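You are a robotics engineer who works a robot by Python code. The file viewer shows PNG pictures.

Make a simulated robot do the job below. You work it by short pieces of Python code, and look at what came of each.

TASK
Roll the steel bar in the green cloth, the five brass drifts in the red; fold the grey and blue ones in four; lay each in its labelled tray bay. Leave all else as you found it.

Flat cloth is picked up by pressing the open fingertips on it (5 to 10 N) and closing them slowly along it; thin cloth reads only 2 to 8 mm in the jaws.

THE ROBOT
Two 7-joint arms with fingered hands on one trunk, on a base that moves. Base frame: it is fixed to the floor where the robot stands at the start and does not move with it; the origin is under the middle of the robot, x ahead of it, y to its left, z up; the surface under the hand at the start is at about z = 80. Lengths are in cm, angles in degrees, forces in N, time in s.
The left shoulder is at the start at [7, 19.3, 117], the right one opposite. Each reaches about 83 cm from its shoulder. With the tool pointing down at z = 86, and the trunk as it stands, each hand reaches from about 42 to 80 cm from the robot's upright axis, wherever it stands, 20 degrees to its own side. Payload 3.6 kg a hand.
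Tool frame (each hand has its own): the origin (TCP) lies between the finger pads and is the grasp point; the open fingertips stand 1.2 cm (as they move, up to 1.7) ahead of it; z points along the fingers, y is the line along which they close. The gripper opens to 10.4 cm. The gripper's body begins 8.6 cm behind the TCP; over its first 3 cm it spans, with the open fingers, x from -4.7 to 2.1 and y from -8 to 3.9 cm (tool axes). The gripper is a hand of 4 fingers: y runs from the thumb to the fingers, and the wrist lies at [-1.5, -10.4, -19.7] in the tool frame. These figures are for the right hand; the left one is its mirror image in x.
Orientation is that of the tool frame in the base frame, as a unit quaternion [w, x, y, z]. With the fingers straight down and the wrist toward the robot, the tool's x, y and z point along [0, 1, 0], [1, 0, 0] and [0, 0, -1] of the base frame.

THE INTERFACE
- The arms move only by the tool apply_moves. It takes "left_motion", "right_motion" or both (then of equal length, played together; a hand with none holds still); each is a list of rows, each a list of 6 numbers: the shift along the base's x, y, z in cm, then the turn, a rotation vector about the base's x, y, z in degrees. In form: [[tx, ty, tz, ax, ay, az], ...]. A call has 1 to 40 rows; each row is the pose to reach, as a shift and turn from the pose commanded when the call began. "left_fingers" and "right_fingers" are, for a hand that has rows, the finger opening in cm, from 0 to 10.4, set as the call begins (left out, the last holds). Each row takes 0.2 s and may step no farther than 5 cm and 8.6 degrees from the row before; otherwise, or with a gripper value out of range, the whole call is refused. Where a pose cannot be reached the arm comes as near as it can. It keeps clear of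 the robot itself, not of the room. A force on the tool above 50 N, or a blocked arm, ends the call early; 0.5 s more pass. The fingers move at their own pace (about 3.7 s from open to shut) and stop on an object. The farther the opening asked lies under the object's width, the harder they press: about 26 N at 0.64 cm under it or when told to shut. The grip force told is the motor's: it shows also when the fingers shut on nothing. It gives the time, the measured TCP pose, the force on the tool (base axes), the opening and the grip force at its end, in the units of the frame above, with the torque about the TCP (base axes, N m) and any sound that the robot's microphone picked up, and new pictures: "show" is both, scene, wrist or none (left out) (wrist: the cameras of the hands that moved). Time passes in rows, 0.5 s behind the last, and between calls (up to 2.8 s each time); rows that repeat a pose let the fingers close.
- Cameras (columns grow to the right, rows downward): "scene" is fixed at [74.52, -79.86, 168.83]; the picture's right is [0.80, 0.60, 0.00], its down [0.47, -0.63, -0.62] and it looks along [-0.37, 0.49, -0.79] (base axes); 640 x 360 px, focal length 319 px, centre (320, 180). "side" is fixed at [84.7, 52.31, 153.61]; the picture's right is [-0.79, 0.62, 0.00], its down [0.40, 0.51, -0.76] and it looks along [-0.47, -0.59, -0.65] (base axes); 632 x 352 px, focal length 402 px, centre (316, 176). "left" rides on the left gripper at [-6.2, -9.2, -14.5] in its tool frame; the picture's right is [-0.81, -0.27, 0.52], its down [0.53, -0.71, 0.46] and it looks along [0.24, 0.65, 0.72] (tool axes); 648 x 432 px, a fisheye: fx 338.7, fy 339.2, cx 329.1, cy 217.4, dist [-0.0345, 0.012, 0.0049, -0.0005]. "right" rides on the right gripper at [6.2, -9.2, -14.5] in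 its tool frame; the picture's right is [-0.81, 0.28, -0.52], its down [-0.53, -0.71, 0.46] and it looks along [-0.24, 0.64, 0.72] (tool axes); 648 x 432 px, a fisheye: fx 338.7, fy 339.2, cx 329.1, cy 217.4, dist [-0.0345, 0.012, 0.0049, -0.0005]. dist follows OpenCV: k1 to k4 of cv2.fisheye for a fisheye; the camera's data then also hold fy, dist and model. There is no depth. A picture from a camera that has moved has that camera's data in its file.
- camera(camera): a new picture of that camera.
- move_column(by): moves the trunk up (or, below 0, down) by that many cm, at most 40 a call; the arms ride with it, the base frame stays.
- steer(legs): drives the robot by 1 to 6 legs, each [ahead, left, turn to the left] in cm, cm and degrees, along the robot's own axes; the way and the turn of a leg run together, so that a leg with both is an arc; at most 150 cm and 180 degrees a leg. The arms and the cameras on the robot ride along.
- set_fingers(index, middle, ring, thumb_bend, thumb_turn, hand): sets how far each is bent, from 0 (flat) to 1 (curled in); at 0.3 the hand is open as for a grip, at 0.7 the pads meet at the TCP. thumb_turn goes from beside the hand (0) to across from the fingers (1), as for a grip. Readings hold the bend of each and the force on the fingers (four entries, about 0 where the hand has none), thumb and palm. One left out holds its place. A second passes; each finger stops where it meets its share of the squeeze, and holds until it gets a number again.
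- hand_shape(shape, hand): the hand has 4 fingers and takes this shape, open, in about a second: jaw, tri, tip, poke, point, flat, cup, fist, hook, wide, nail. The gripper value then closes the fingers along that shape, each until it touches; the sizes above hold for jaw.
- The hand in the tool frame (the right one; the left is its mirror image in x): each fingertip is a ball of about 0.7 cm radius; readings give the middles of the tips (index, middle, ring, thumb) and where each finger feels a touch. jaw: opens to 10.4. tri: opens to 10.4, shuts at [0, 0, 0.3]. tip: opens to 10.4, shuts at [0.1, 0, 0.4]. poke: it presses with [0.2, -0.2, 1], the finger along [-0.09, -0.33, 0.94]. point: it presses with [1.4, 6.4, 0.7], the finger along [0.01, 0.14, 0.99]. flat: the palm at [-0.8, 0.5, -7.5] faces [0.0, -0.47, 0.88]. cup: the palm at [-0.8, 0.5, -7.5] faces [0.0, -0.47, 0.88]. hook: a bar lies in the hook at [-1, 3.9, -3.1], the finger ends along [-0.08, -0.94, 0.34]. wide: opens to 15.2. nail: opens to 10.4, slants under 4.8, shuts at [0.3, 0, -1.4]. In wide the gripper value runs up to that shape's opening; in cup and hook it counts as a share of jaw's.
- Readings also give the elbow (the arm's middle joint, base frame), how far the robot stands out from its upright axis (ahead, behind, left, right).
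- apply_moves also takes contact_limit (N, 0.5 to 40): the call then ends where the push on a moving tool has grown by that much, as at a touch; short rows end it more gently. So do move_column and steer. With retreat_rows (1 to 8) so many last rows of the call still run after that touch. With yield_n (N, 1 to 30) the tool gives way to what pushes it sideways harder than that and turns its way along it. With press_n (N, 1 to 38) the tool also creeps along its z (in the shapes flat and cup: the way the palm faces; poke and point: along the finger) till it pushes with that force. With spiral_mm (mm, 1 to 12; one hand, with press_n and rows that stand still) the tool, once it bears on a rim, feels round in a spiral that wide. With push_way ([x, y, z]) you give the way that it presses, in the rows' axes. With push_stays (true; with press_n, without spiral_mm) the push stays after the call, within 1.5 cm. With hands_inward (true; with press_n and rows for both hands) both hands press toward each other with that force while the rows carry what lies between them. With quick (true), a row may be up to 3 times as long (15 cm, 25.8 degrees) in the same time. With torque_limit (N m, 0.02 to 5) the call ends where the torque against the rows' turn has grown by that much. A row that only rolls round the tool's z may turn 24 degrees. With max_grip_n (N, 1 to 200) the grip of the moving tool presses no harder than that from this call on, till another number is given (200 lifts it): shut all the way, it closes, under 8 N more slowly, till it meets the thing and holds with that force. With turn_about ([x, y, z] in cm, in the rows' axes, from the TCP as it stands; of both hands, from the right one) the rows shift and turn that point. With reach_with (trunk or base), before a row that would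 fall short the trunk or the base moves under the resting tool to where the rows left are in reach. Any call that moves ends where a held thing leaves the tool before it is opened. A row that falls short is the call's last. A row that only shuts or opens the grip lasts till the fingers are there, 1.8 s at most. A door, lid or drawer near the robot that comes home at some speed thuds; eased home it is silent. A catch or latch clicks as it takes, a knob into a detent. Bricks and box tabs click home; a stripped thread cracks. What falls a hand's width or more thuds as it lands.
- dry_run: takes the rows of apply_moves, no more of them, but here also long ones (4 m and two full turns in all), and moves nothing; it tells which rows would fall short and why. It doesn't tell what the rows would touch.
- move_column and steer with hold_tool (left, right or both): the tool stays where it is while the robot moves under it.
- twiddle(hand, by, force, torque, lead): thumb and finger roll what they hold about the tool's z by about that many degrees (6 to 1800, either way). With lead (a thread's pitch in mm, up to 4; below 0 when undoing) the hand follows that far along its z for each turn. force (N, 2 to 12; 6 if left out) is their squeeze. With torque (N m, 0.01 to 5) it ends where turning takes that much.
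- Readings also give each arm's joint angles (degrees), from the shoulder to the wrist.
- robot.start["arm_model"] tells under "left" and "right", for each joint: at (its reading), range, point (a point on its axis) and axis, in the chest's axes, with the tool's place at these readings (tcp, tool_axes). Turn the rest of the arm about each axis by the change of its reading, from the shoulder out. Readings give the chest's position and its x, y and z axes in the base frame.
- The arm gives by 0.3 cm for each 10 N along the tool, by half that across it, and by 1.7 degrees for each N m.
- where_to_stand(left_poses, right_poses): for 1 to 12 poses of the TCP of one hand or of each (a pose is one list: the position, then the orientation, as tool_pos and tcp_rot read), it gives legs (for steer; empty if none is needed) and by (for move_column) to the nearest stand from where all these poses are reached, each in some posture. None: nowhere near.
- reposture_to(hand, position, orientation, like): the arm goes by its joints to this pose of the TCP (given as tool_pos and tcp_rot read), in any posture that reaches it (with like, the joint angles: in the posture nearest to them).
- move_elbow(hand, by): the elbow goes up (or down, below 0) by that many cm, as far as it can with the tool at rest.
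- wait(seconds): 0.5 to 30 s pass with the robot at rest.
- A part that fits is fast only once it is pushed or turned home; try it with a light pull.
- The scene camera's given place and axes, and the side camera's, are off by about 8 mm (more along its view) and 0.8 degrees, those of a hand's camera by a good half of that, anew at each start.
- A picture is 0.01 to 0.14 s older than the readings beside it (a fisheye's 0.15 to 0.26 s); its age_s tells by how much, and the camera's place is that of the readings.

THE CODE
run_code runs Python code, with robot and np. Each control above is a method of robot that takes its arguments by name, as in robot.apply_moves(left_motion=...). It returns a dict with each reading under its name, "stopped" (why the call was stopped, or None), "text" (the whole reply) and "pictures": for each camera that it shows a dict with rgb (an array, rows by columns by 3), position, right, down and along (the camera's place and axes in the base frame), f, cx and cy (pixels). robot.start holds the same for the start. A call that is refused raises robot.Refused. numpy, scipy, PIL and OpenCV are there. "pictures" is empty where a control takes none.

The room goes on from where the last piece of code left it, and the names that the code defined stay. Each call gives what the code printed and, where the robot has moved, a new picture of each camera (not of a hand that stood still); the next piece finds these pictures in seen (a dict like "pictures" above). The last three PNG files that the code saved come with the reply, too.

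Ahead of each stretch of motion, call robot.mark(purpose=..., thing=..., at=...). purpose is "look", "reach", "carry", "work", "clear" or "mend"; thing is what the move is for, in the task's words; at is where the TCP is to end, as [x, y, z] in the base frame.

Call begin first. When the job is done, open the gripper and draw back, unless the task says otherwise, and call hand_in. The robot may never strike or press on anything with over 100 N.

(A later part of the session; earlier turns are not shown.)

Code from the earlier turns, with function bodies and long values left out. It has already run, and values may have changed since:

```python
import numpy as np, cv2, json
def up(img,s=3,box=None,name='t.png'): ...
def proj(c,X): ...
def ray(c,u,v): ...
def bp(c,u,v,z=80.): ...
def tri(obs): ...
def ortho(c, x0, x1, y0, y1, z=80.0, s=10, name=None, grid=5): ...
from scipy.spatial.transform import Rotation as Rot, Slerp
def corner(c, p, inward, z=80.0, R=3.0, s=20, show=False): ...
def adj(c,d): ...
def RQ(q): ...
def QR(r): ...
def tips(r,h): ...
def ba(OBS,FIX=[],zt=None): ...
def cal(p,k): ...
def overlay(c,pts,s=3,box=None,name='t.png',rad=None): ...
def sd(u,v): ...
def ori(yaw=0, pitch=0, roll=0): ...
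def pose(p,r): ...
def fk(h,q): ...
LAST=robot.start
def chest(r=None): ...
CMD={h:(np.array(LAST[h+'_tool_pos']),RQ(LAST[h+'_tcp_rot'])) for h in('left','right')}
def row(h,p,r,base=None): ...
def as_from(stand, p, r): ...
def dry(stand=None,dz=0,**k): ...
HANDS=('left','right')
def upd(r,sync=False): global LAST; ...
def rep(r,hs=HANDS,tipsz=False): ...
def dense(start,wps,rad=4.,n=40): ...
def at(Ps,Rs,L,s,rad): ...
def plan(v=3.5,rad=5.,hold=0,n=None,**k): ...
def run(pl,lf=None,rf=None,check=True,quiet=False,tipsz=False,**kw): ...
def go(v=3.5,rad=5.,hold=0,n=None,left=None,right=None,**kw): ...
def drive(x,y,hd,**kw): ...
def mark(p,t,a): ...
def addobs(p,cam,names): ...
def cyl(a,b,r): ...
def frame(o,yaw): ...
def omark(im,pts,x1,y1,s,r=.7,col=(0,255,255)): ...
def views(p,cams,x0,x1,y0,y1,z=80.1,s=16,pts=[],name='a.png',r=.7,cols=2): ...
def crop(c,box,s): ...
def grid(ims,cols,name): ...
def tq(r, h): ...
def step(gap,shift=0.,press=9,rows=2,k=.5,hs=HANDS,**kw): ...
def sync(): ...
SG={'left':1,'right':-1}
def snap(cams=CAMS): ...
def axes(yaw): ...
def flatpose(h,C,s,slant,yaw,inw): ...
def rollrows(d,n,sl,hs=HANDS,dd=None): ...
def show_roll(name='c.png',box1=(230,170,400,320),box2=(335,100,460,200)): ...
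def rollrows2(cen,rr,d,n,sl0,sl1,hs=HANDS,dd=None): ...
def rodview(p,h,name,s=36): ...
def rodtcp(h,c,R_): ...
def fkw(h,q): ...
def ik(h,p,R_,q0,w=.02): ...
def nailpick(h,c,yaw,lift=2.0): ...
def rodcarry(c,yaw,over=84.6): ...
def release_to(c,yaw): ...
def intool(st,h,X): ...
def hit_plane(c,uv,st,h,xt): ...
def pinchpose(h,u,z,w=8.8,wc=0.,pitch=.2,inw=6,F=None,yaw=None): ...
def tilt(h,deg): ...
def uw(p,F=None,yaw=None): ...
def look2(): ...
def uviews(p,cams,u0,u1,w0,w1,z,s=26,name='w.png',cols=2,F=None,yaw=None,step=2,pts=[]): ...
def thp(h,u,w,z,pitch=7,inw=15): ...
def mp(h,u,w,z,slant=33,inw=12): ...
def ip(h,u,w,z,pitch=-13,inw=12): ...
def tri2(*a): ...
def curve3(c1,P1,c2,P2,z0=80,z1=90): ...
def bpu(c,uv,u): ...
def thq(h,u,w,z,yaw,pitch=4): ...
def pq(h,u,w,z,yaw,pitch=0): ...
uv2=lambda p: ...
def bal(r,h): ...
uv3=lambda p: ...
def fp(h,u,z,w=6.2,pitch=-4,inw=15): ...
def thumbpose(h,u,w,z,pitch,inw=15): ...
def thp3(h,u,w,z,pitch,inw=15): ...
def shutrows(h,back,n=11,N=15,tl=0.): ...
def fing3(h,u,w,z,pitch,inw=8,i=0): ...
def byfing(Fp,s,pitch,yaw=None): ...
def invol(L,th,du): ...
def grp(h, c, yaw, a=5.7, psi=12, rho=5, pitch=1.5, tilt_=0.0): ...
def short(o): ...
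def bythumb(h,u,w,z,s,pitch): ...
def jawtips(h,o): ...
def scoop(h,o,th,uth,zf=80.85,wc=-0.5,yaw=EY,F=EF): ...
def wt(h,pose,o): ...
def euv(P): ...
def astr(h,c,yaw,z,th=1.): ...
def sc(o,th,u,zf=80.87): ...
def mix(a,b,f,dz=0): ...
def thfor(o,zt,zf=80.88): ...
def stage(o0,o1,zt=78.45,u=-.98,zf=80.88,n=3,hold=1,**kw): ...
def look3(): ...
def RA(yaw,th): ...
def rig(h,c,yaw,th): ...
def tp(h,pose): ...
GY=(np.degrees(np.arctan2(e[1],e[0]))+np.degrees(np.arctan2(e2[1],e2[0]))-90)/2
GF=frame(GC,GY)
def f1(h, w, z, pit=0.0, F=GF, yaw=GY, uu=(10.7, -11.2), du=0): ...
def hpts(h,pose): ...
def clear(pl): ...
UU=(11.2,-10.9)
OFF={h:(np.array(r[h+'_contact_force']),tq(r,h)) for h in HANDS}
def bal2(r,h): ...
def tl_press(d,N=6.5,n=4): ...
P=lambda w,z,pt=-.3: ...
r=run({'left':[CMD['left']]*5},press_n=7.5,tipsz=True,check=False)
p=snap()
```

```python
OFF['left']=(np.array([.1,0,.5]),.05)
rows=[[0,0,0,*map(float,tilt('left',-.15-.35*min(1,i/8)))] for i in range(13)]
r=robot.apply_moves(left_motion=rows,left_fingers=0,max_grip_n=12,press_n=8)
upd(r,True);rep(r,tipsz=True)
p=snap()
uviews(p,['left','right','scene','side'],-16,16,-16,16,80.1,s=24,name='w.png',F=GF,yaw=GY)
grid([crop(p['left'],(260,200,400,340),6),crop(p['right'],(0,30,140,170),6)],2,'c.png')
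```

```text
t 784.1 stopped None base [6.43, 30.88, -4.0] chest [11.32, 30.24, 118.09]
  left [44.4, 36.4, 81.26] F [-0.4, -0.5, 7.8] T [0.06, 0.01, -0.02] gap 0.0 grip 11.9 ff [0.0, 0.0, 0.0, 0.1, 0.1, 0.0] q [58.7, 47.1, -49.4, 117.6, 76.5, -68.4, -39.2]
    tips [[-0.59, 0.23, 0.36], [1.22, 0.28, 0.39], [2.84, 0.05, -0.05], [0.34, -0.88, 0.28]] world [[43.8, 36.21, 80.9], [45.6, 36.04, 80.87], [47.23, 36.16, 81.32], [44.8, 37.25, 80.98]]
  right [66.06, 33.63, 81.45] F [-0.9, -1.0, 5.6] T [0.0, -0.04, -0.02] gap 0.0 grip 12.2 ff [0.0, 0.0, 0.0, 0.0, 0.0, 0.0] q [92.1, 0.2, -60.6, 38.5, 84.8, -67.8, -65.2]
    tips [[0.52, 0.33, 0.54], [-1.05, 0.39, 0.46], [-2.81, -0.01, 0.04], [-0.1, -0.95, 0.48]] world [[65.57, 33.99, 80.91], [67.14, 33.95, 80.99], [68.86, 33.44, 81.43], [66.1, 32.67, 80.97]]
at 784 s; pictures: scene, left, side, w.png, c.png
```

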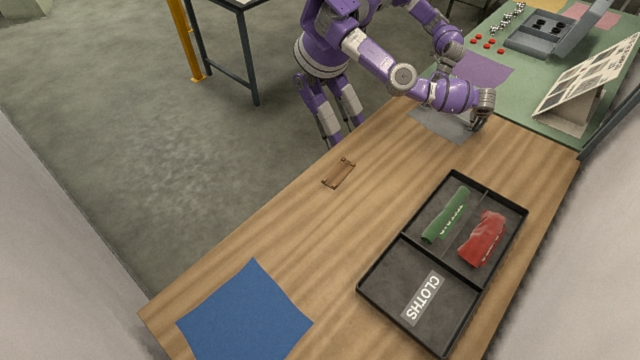

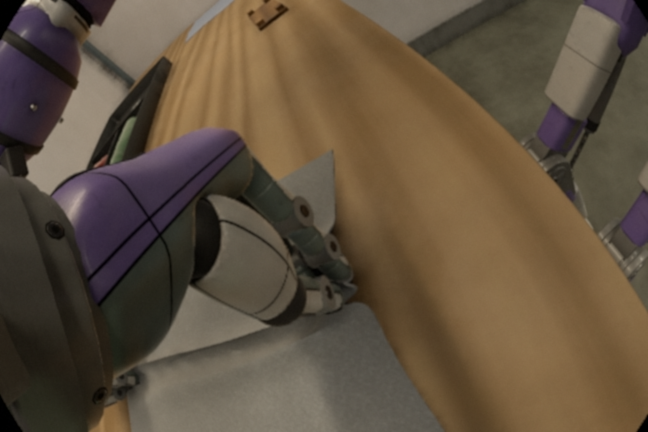

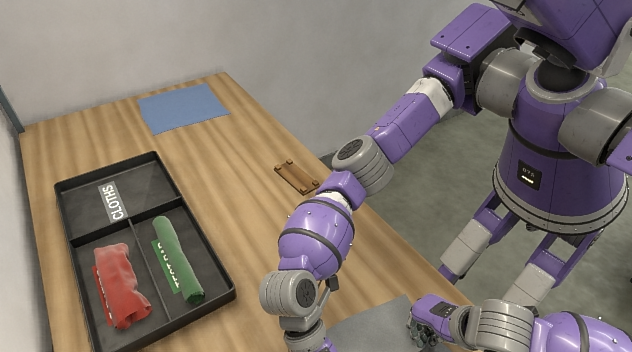

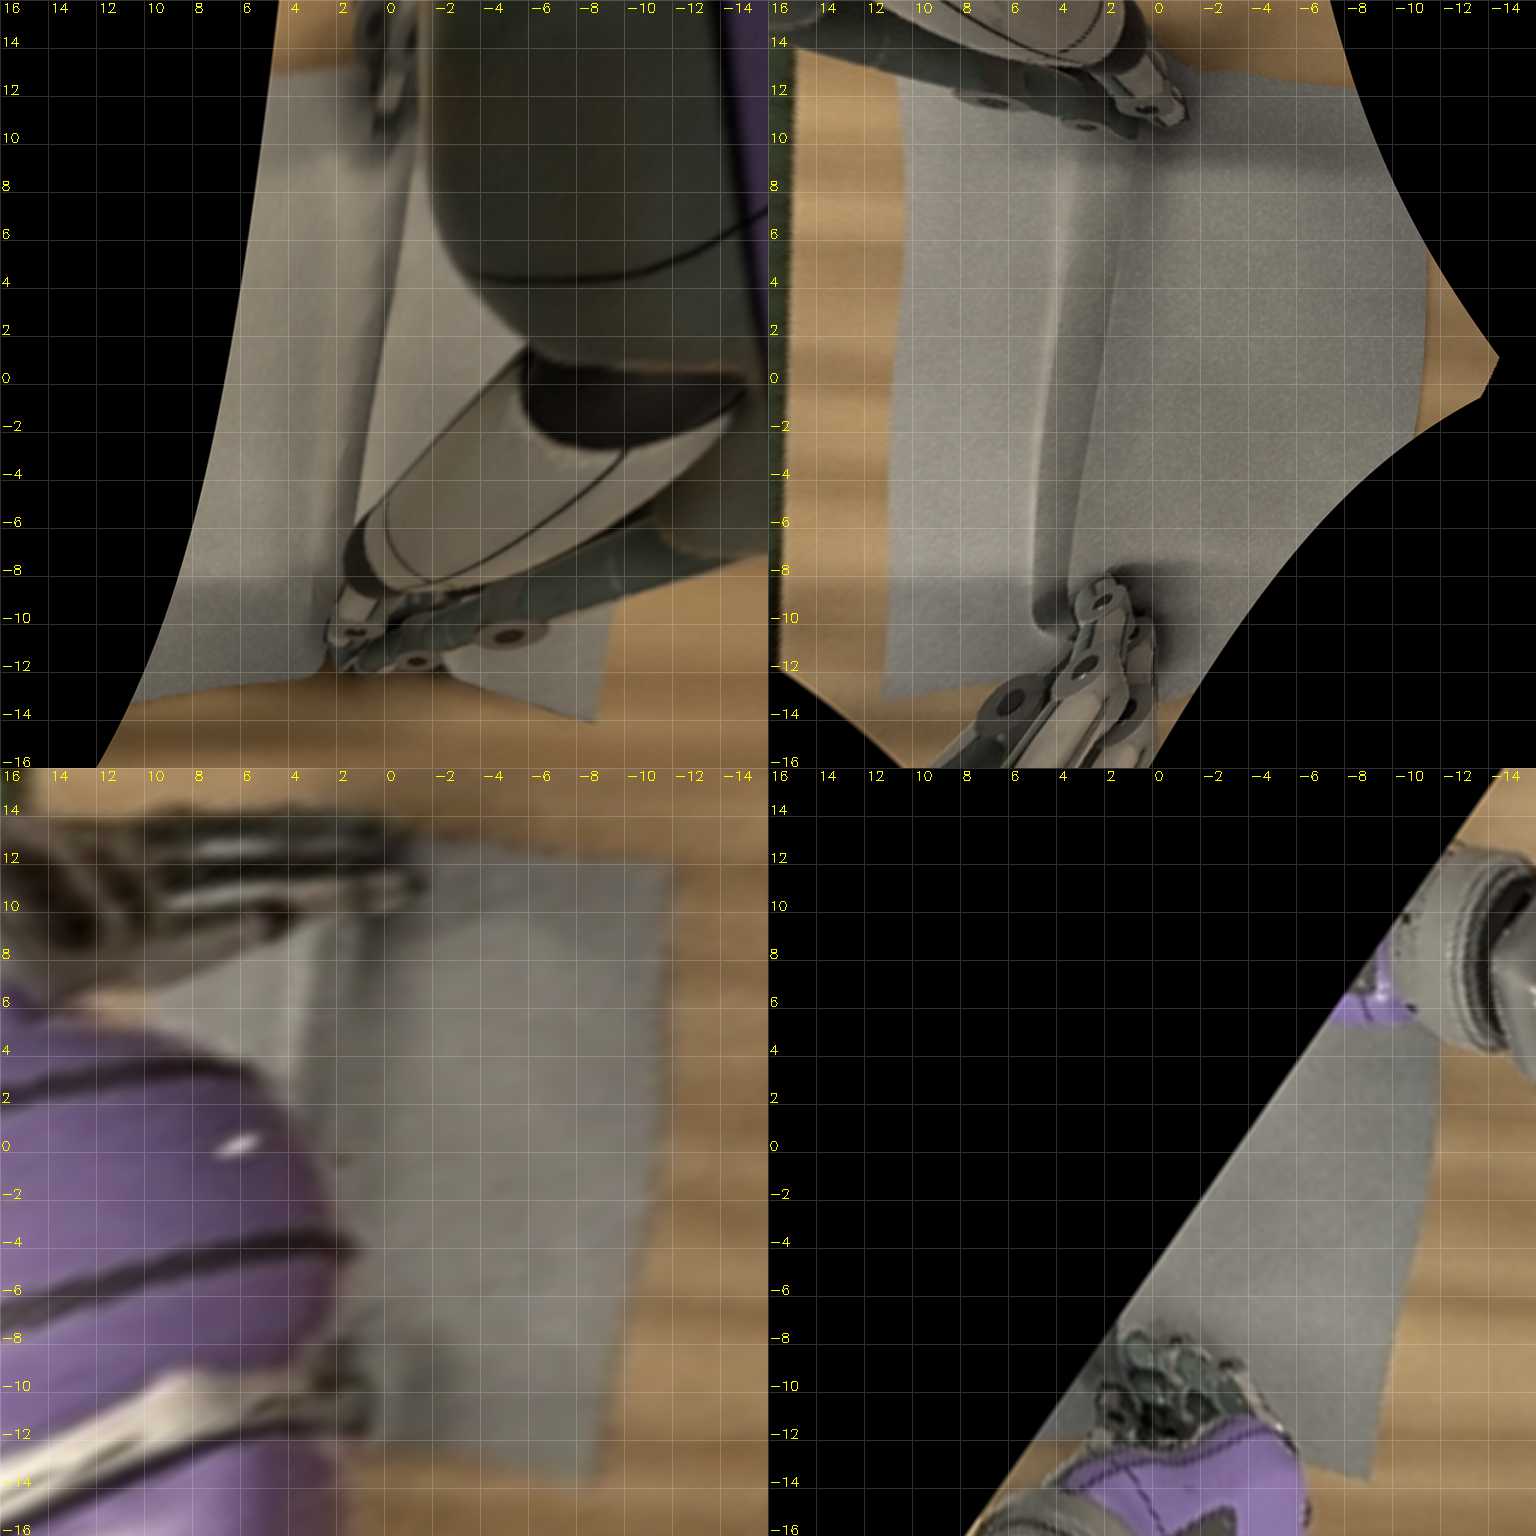

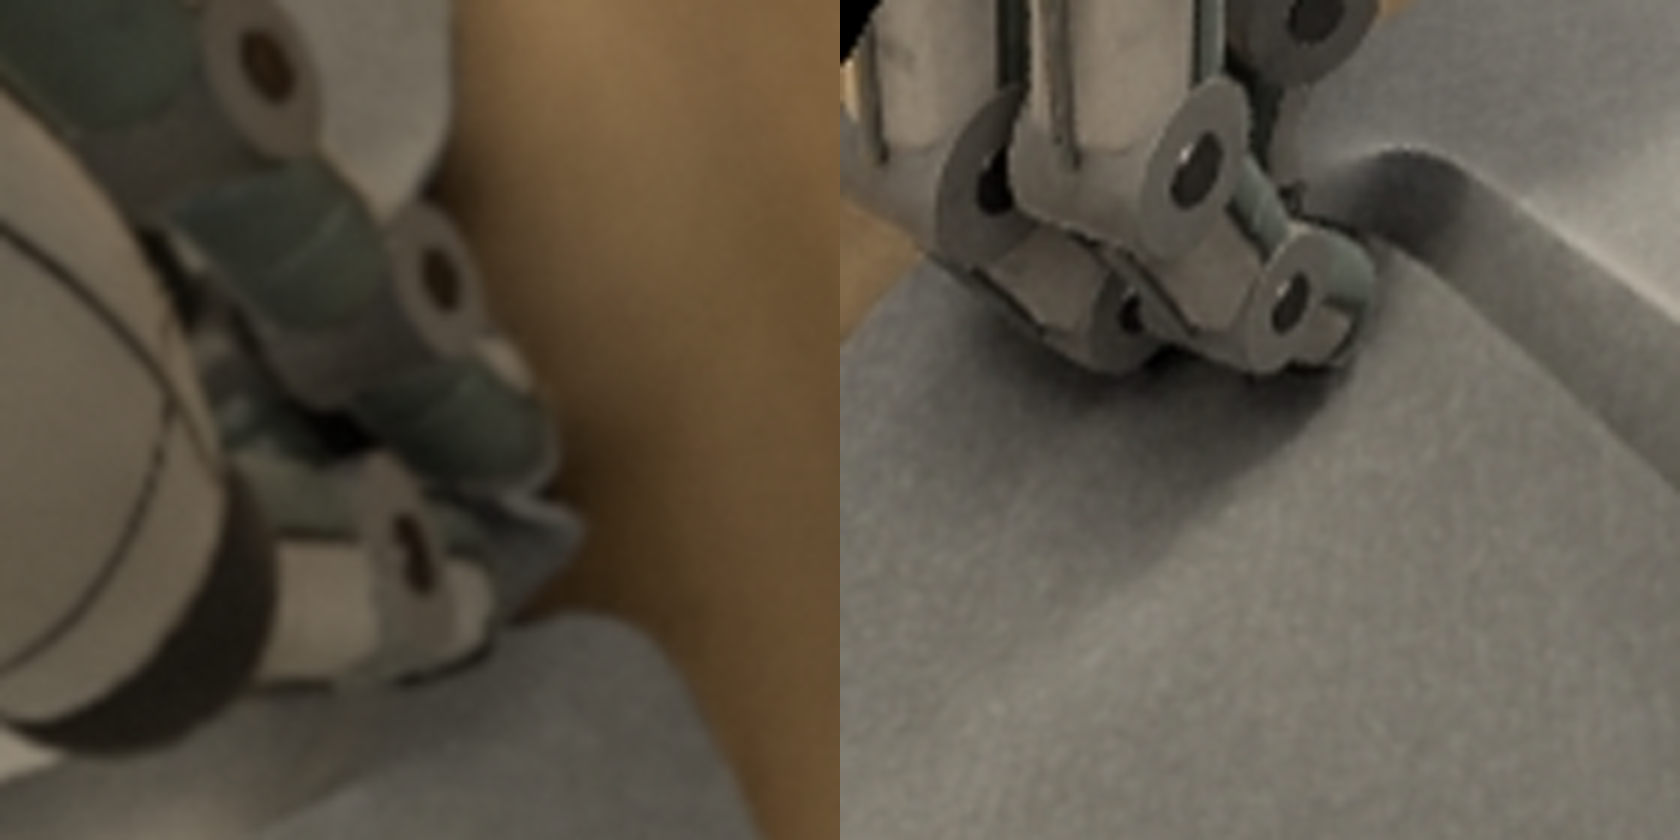

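```python
mark('work','grey cloth',GF(11.1,0.2,94.5))
UU=(11.15,-10.6)
wl,wr=uw(CMD['left'][0],GF,GY)[1],uw(CMD['right'][0],GF,GY)[1];print(wl,wr,uw(CMD['left'][0],GF,GY),uw(CMD['right'][0],GF,GY))
zs=[81.9,82.6,83.6,84.8,86.1,87.2]
pl={'left':[f1('left',wl+(.3-wl)*(i+1)/6,z,-.3,uu=UU) for i,z in enumerate(zs)],'right':[f1('right',wr+(.3-wr)*(i+1)/6,z,-.3,uu=UU) for i,z in enumerate(zs)]}
r=run(pl,tipsz=True)
```

```text
1.052329858238346 -0.3614988856637768 [-10.61879534   1.05232986  81.26      ] [11.17178952 -0.36149889 81.45      ]
t 785.7 stopped None base [6.43, 30.88, -4.0] chest [11.41, 30.25, 118.09]
  left [44.35, 35.69, 86.93] F [0.0, -0.1, 0.3] T [0.05, -0.01, -0.01] gap 0.0 grip 12.1 ff [0.1, 0.0, 0.1, 0.0, 0.1, 0.1] q [64.2, 47.0, -46.6, 122.7, 80.1, -74.1, -31.7]
    tips [[-0.59, 0.23, 0.36], [1.22, 0.28, 0.39], [2.84, 0.05, -0.05], [0.18, -0.92, 0.24]] world [[43.75, 35.49, 86.58], [45.55, 35.33, 86.54], [47.18, 35.47, 86.96], [44.58, 36.6, 86.68]]
  right [66.04, 34.22, 86.84] F [-0.3, 0.0, -0.1] T [0.0, -0.04, -0.02] gap 0.0 grip 12.2 ff [0.0, 0.0, 0.0, 0.1, 0.0, 0.0] q [95.4, 2.1, -59.4, 45.6, 84.3, -72.6, -57.7]
    tips [[0.52, 0.33, 0.54], [-1.22, 0.44, 0.62], [-2.81, -0.01, 0.04], [-0.1, -0.95, 0.48]] world [[65.54, 34.58, 86.3], [67.28, 34.58, 86.21], [68.84, 34.03, 86.78], [66.08, 33.26, 86.36]]
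at 786 s; pictures: scene, right, left, side
```

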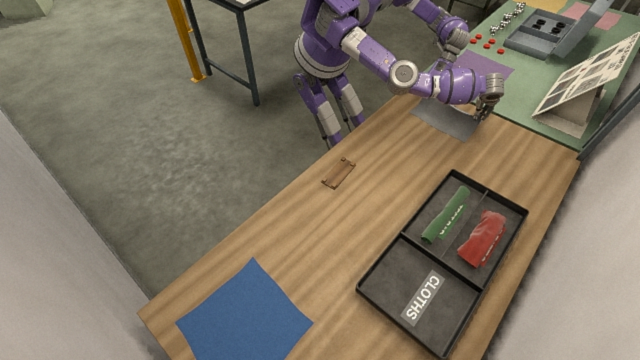

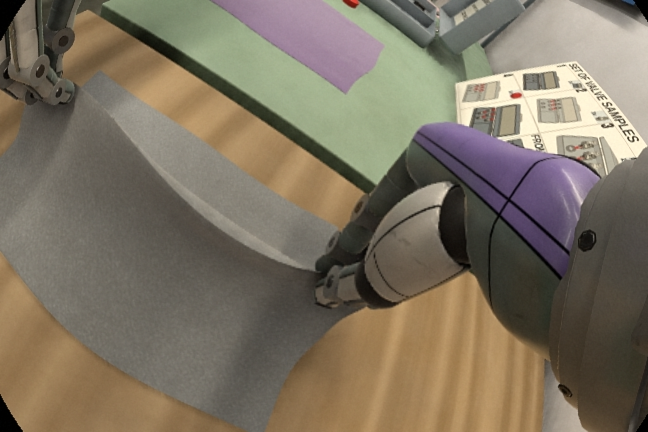

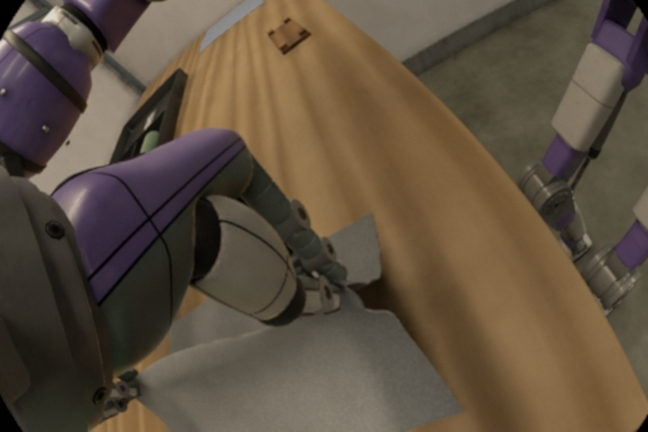

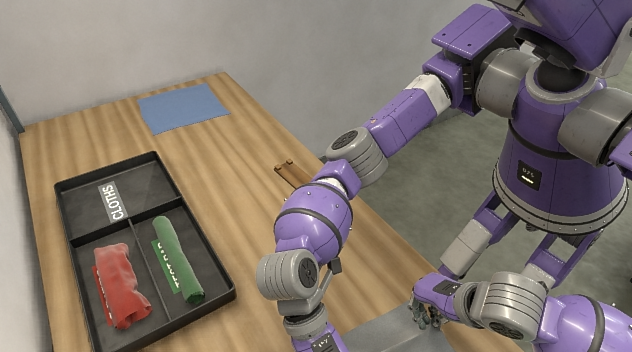

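```python
UU=(11.2,-10.65)
pl={h:[f1(h,w,z,-.3,uu=UU) for w,z in[(.4,88.4),(.6,90),(.9,91.7),(1.2,93.3),(1.4,94.5),(1.5,95.1)]] for h in HANDS}
r=run(pl,tipsz=True)
p=snap()
grid([crop(p['left'],(60,150,520,432),2),crop(p['right'],(0,30,440,432),2.)],2,'c.png')
grid([crop(p['scene'],(390,50,510,160),7),crop(p['side'],(280,242,460,352),7)],2,'d.png')
```

```text
t 789.0 stopped None base [6.43, 30.88, -4.0] chest [11.42, 30.26, 118.09]
  left [44.4, 36.9, 94.81] F [0.3, -0.4, 0.3] T [0.09, 0.02, -0.03] gap 0.0 grip 12.1 ff [0.0, 0.0, 0.0, 0.1, 0.0, 0.0] q [72.6, 48.6, -41.1, 126.4, 89.6, -81.5, -25.4]
    tips [[-0.59, 0.23, 0.36], [1.22, 0.28, 0.39], [2.75, -0.05, 0.08], [0.18, -0.92, 0.24]] world [[43.8, 36.7, 94.46], [45.6, 36.54, 94.42], [47.15, 36.78, 94.71], [44.63, 37.81, 94.56]]
  right [66.19, 35.47, 94.73] F [-0.4, -0.2, 0.0] T [0.01, -0.04, -0.02] gap 0.0 grip 11.5 ff [0.0, 0.0, 0.1, 0.1, 0.0, 0.1] q [101.9, 1.2, -56.9, 48.5, 84.6, -78.7, -51.1]
    tips [[0.52, 0.33, 0.54], [-1.22, 0.44, 0.62], [-2.81, -0.01, 0.04], [-0.1, -0.95, 0.48]] world [[65.69, 35.83, 94.19], [67.43, 35.83, 94.1], [68.99, 35.28, 94.67], [66.23, 34.51, 94.25]]
at 790 s; pictures: scene, right, left, side, c.png
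```

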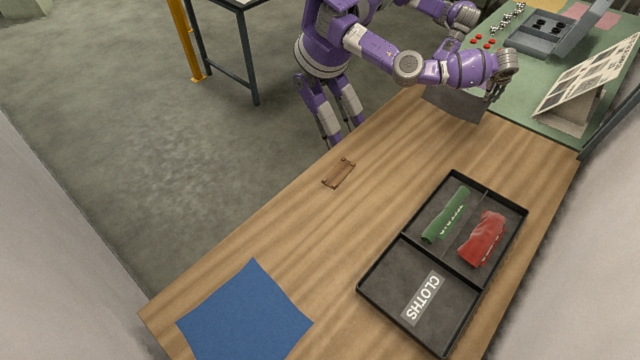

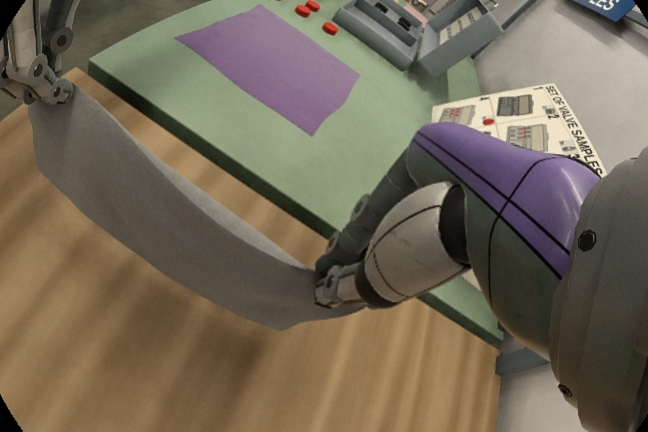

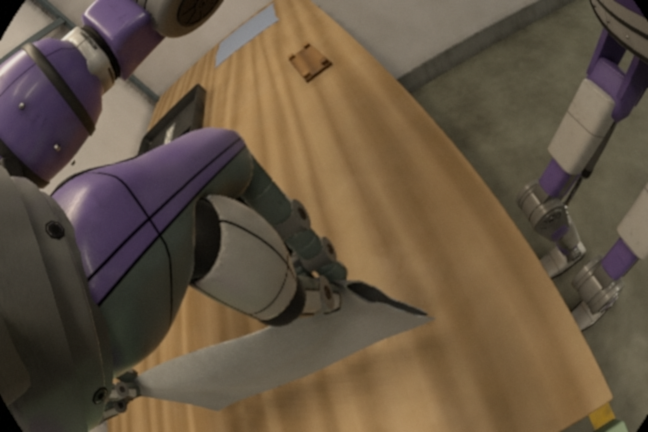

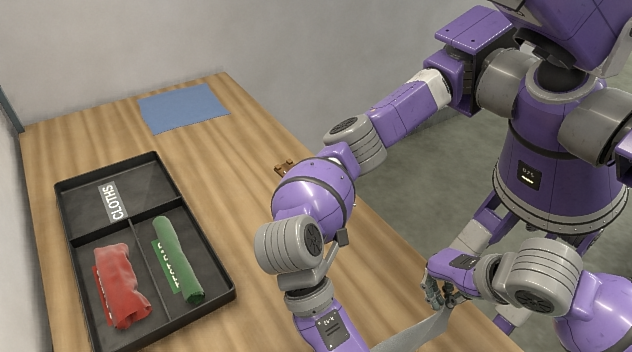

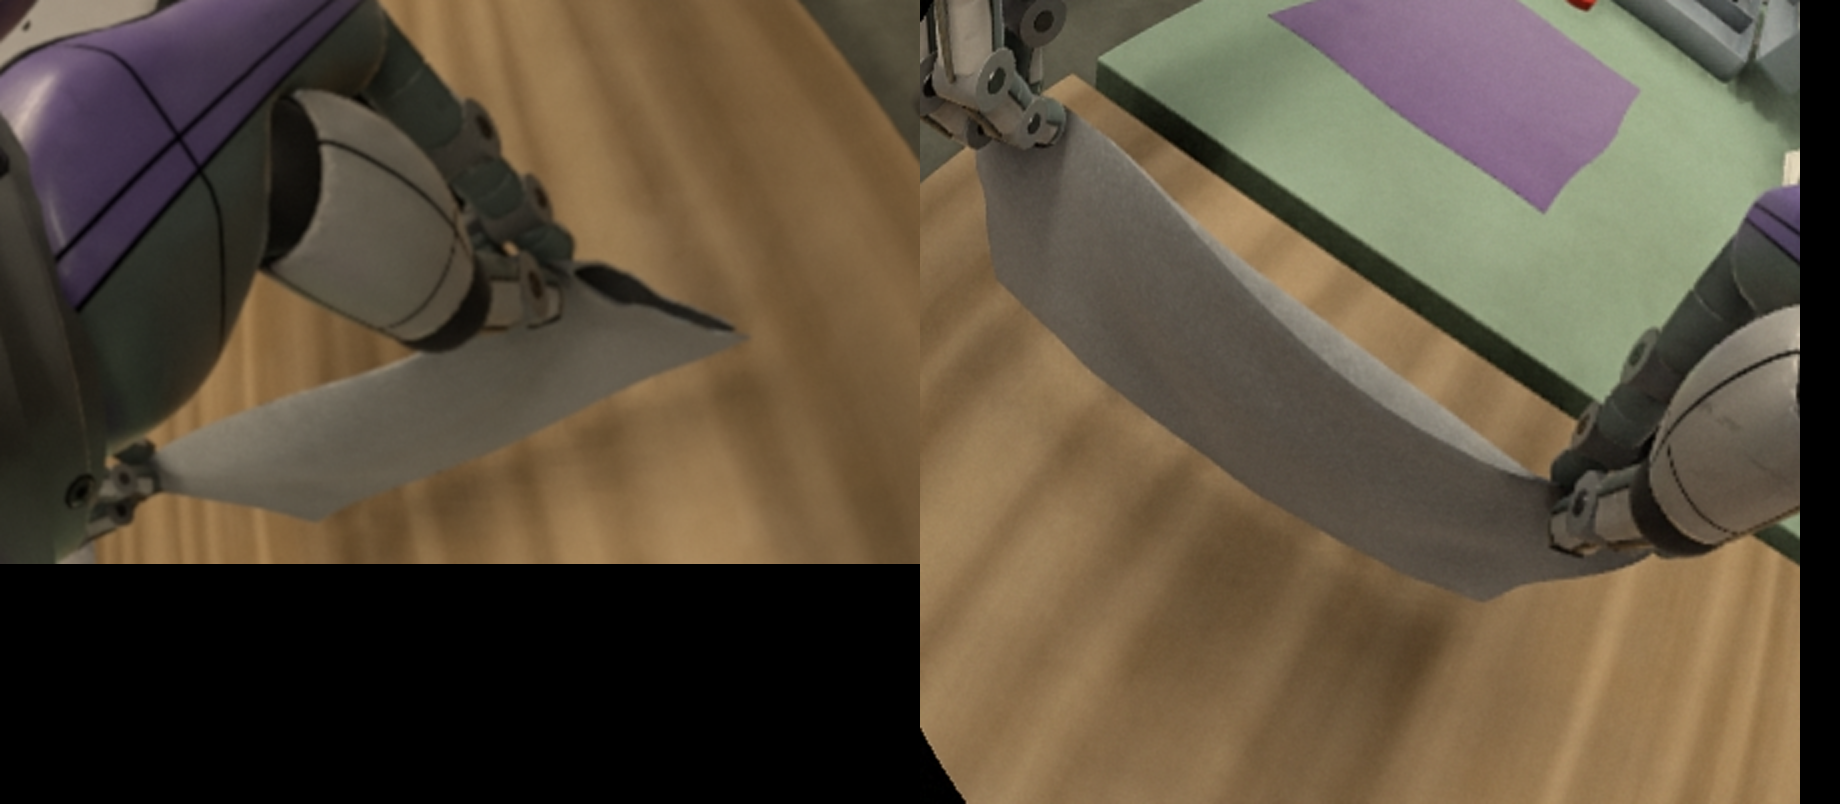

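```python
sync()
way=[(1.1,94.55,0),(0,93.9,1),(-1.6,92.9,3),(-3.5,91.7,6),(-5.5,90.3,9),(-7.5,88.9,12),(-9.5,87.4,15),(-11.4,86.0,18),(-13.1,84.7,21),(-14.5,83.7,23),(-15.6,83.0,25),(-16.3,82.6,26),(-16.6,82.5,26)]
mark('work','grey cloth',GF(11.2,-16.6,82.5))
r=run({h:[f1(h,w,z,pt-.3,uu=UU) for w,z,pt in way] for h in HANDS},tipsz=True)
p=snap()
uviews(p,['left','right','scene','side'],-16,16,-22,6,80.2,s=24,name='w.png',F=GF,yaw=GY)
print(r['left_elbow'],r['right_elbow'])
```

```text
t 792.8 stopped None base [6.43, 30.88, -4.0] chest [11.4, 30.26, 118.12]
  left [43.26, 18.78, 82.52] F [0.3, -0.2, 0.6] T [0.05, 0.0, 0.0] gap 0.0 grip 12.1 ff [0.0, 0.0, 0.0, 0.1, 0.0, 0.0] q [81.6, 5.1, -73.4, 96.7, 55.9, -93.1, -7.7]
    tips [[-0.59, 0.23, 0.36], [1.22, 0.28, 0.39], [2.75, -0.05, 0.08], [0.21, -0.83, 0.32]] world [[42.67, 18.76, 82.1], [44.47, 18.62, 82.05], [46.01, 18.7, 82.47], [43.52, 19.65, 82.59]]
  right [65.03, 17.39, 82.54] F [-0.4, -0.3, 0.1] T [0.0, -0.04, -0.03] gap 0.0 grip 12.0 ff [0.1, 0.1, 0.0, 0.2, 0.0, 0.0] q [82.6, 19.2, -39.0, 36.6, 105.2, -82.3, -94.7]
    tips [[0.52, 0.33, 0.54], [-1.22, 0.44, 0.62], [-2.81, -0.01, 0.04], [-0.1, -0.95, 0.48]] world [[64.54, 17.95, 82.19], [66.29, 17.98, 82.18], [67.84, 17.24, 82.51], [65.09, 16.74, 81.7]]
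[40.2, 47.6, 99.3] [37.1, 0.7, 101.7]
at 793 s; pictures: scene, right, left, side, w.png
```

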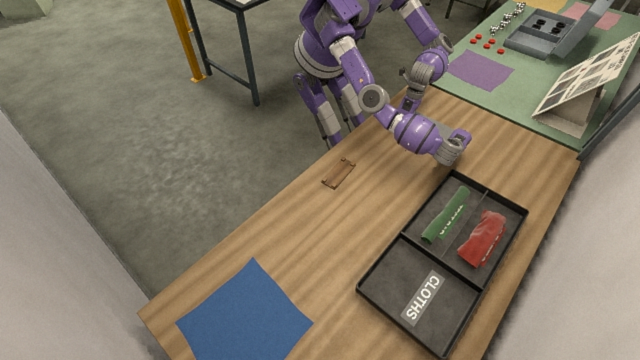

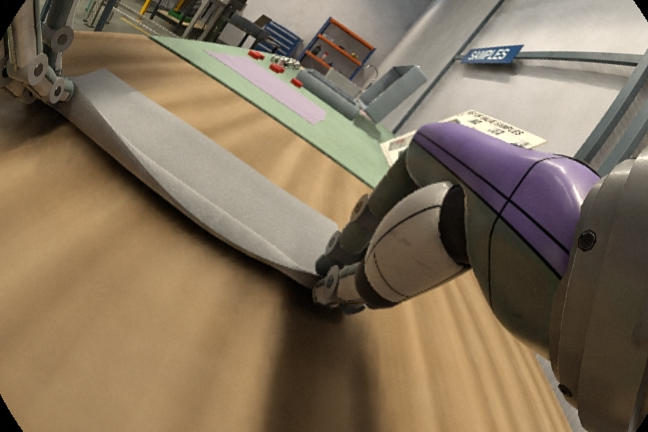

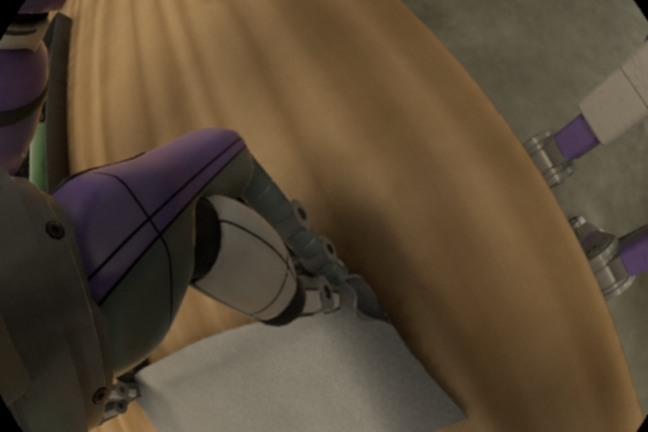

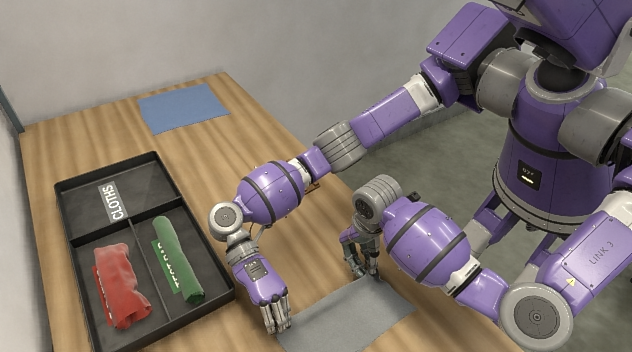

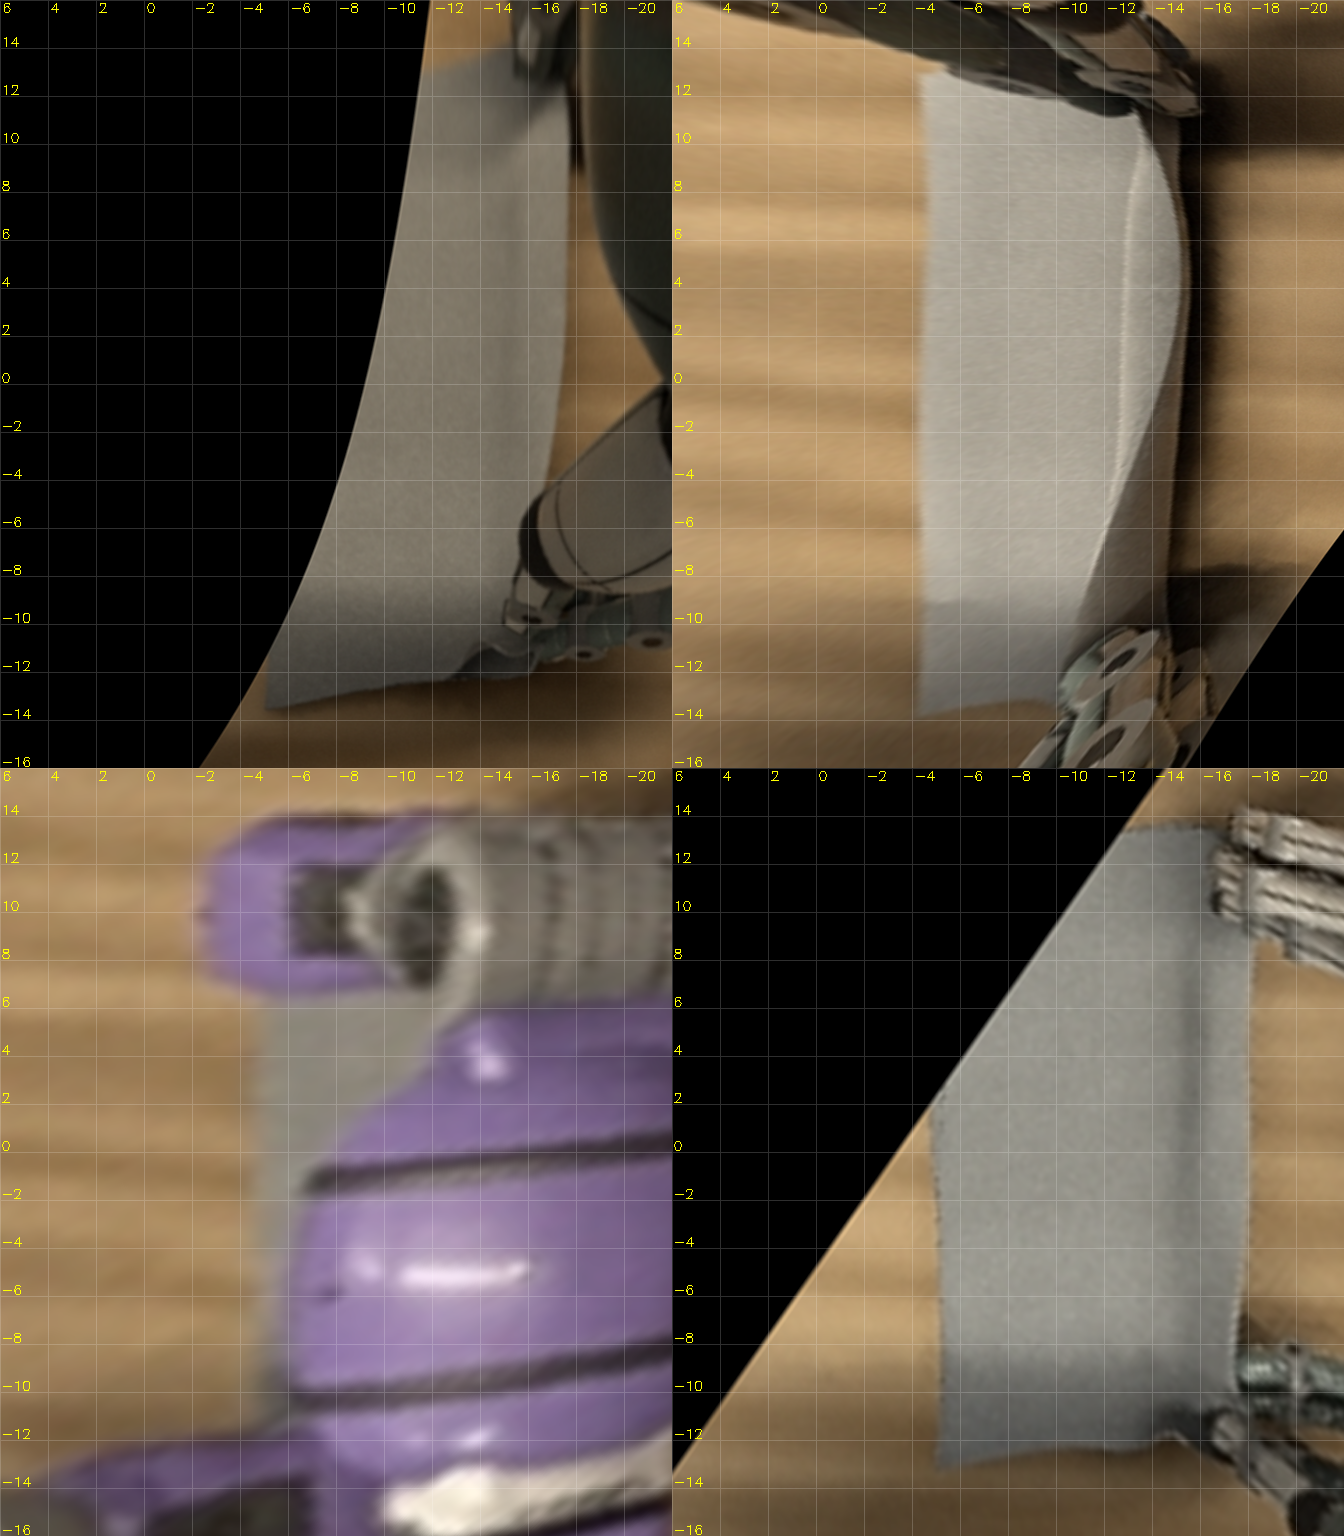

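```python
def short(stand=None,**k):
    a={}
    for h,l in k.items():
        a[h+'_motion']=[row(h,*(as_from(stand,p_,r_) if stand is not None else (p_,r_))) for p_,r_ in l]
    t=robot.dry_run(**a)['text'];return [x[:230] for x in t.split('\n') if 'fingertips' not in x]
WL,WR=-6.3,-15.7
optA=lambda z:{'left':(GF(.2,WL,z),ori(GY-180,0)),'right':(GF(.2,WR,z),ori(GY,0))}
optB=lambda z:{'left':(GF(.2,WL,z),ori(GY,0)),'right':(GF(.2,WR,z),ori(GY+180,0))}
preA={'left':(GF(-5,-8,90),ori(GY-135,0)),'right':(GF(5,-18,90),ori(GY+45,0))}
preB={'left':(GF(-5,-8,90),ori(GY-45,0)),'right':(GF(5,-18,90),ori(GY+135,0))}
for nm,opt,pre,sts in(('A',optA,preA,[None,(10,36,-4),(10,40,-25)]),('B',optB,preB,[None,(10,15,-4),(8,8,18)])):
    for st in sts:
        print(nm,st,short(st,**{h:[pre[h],opt(88)[h],opt(81.3)[h],opt(95)[h]] for h in HANDS}))
```

```text
A None ['every row is in reach']
A (10, 36, -4) ['every row is in reach']
A (10, 40, -25) ['every row is in reach']
B None ['every row is in reach']
B (10, 15, -4) ['every row is in reach']
B (8, 8, 18) ['every row is in reach']
at 793 s; pictures: scene, side
```

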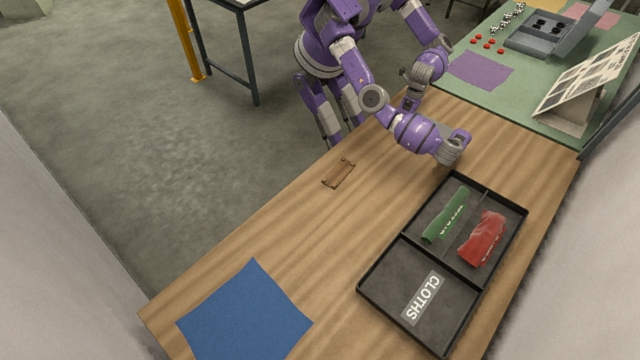

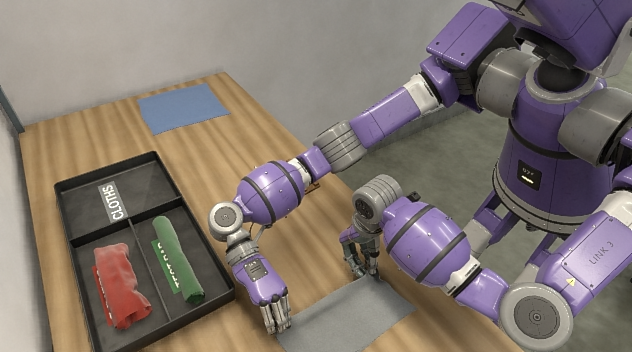

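```python
mark('clear','grey cloth',GF(11.2,-19.6,84.5))
way=[(-16.6,82.5,26),(-16.7,82.55,26),(-16.9,82.6,26),(-17.3,82.7,25),(-18,82.85,24),(-18.9,83.1,22),(-19.6,83.6,19),(-19.9,84.6,15)]
r=run({h:[f1(h,w,z,pt-.3,uu=UU) for w,z,pt in way] for h in HANDS},lf=3.,rf=3.,quiet=True)
p0=snap()
def std(h,u,w,z,pitch=-.3,psi=0,rho=0,F=GF,yaw=GY):
    return F(u,w,z),Rot.from_euler('z',yaw-psi*SG[h],degrees=True)*Rot.from_euler('x',-rho*SG[h],degrees=True)*ori(0,pitch)
tg={'left':std('left',.2,3,88,psi=6,rho=3),'right':std('right',.2,-15,87)}
mid={'left':(GF(-7.5,-9,88.5),ori(GY-58,-4)),'right':(GF(7,-19.5,88),ori(GY+55,5))}
pl=plan(4.,6,**{h:[mid[h],tg[h]] for h in HANDS});print(len(pl['left']),clear(pl))
assert min(clear(pl))>1
mark('reach','grey cloth',GF(.2,-15,81.4))
r=run(pl,lf=6.,rf=6.4)
p=snap()
uviews(p,['left','right','scene','side'],-16,16,-22,2,80.2,s=26,name='w.png',F=GF,yaw=GY)
```

```text
15 [10.9, 9.8, 8.8, 8.3, 8.4, 8.5, 8.3, 8.1, 8.1, 8.5, 8.7, 6.8, 5.1, 3.9, 3.5]
t 799.2 stopped None base [6.43, 30.88, -4.0] chest [11.43, 30.26, 118.03]
  left [55.4, 37.67, 87.96] F [0.1, -0.2, 0.5] T [0.05, 0.04, 0.01] gap 5.83 grip 0.0 ff [0.1, 0.1, 0.0, 0.0, 0.0, 0.0] q [63.1, 36.8, -44.2, 124.0, 28.0, -90.5, 50.7]
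  right [54.17, 19.65, 87.08] F [-0.2, -0.1, 0.2] T [0.0, -0.02, 0.01] gap 6.26 grip 0.1 ff [0.1, 0.0, 0.0, 0.0, 0.0, 0.1] q [68.5, 31.9, -53.9, 121.7, 21.6, -96.7, 59.9]
at 799 s; pictures: scene, right, left, side, w.png
```

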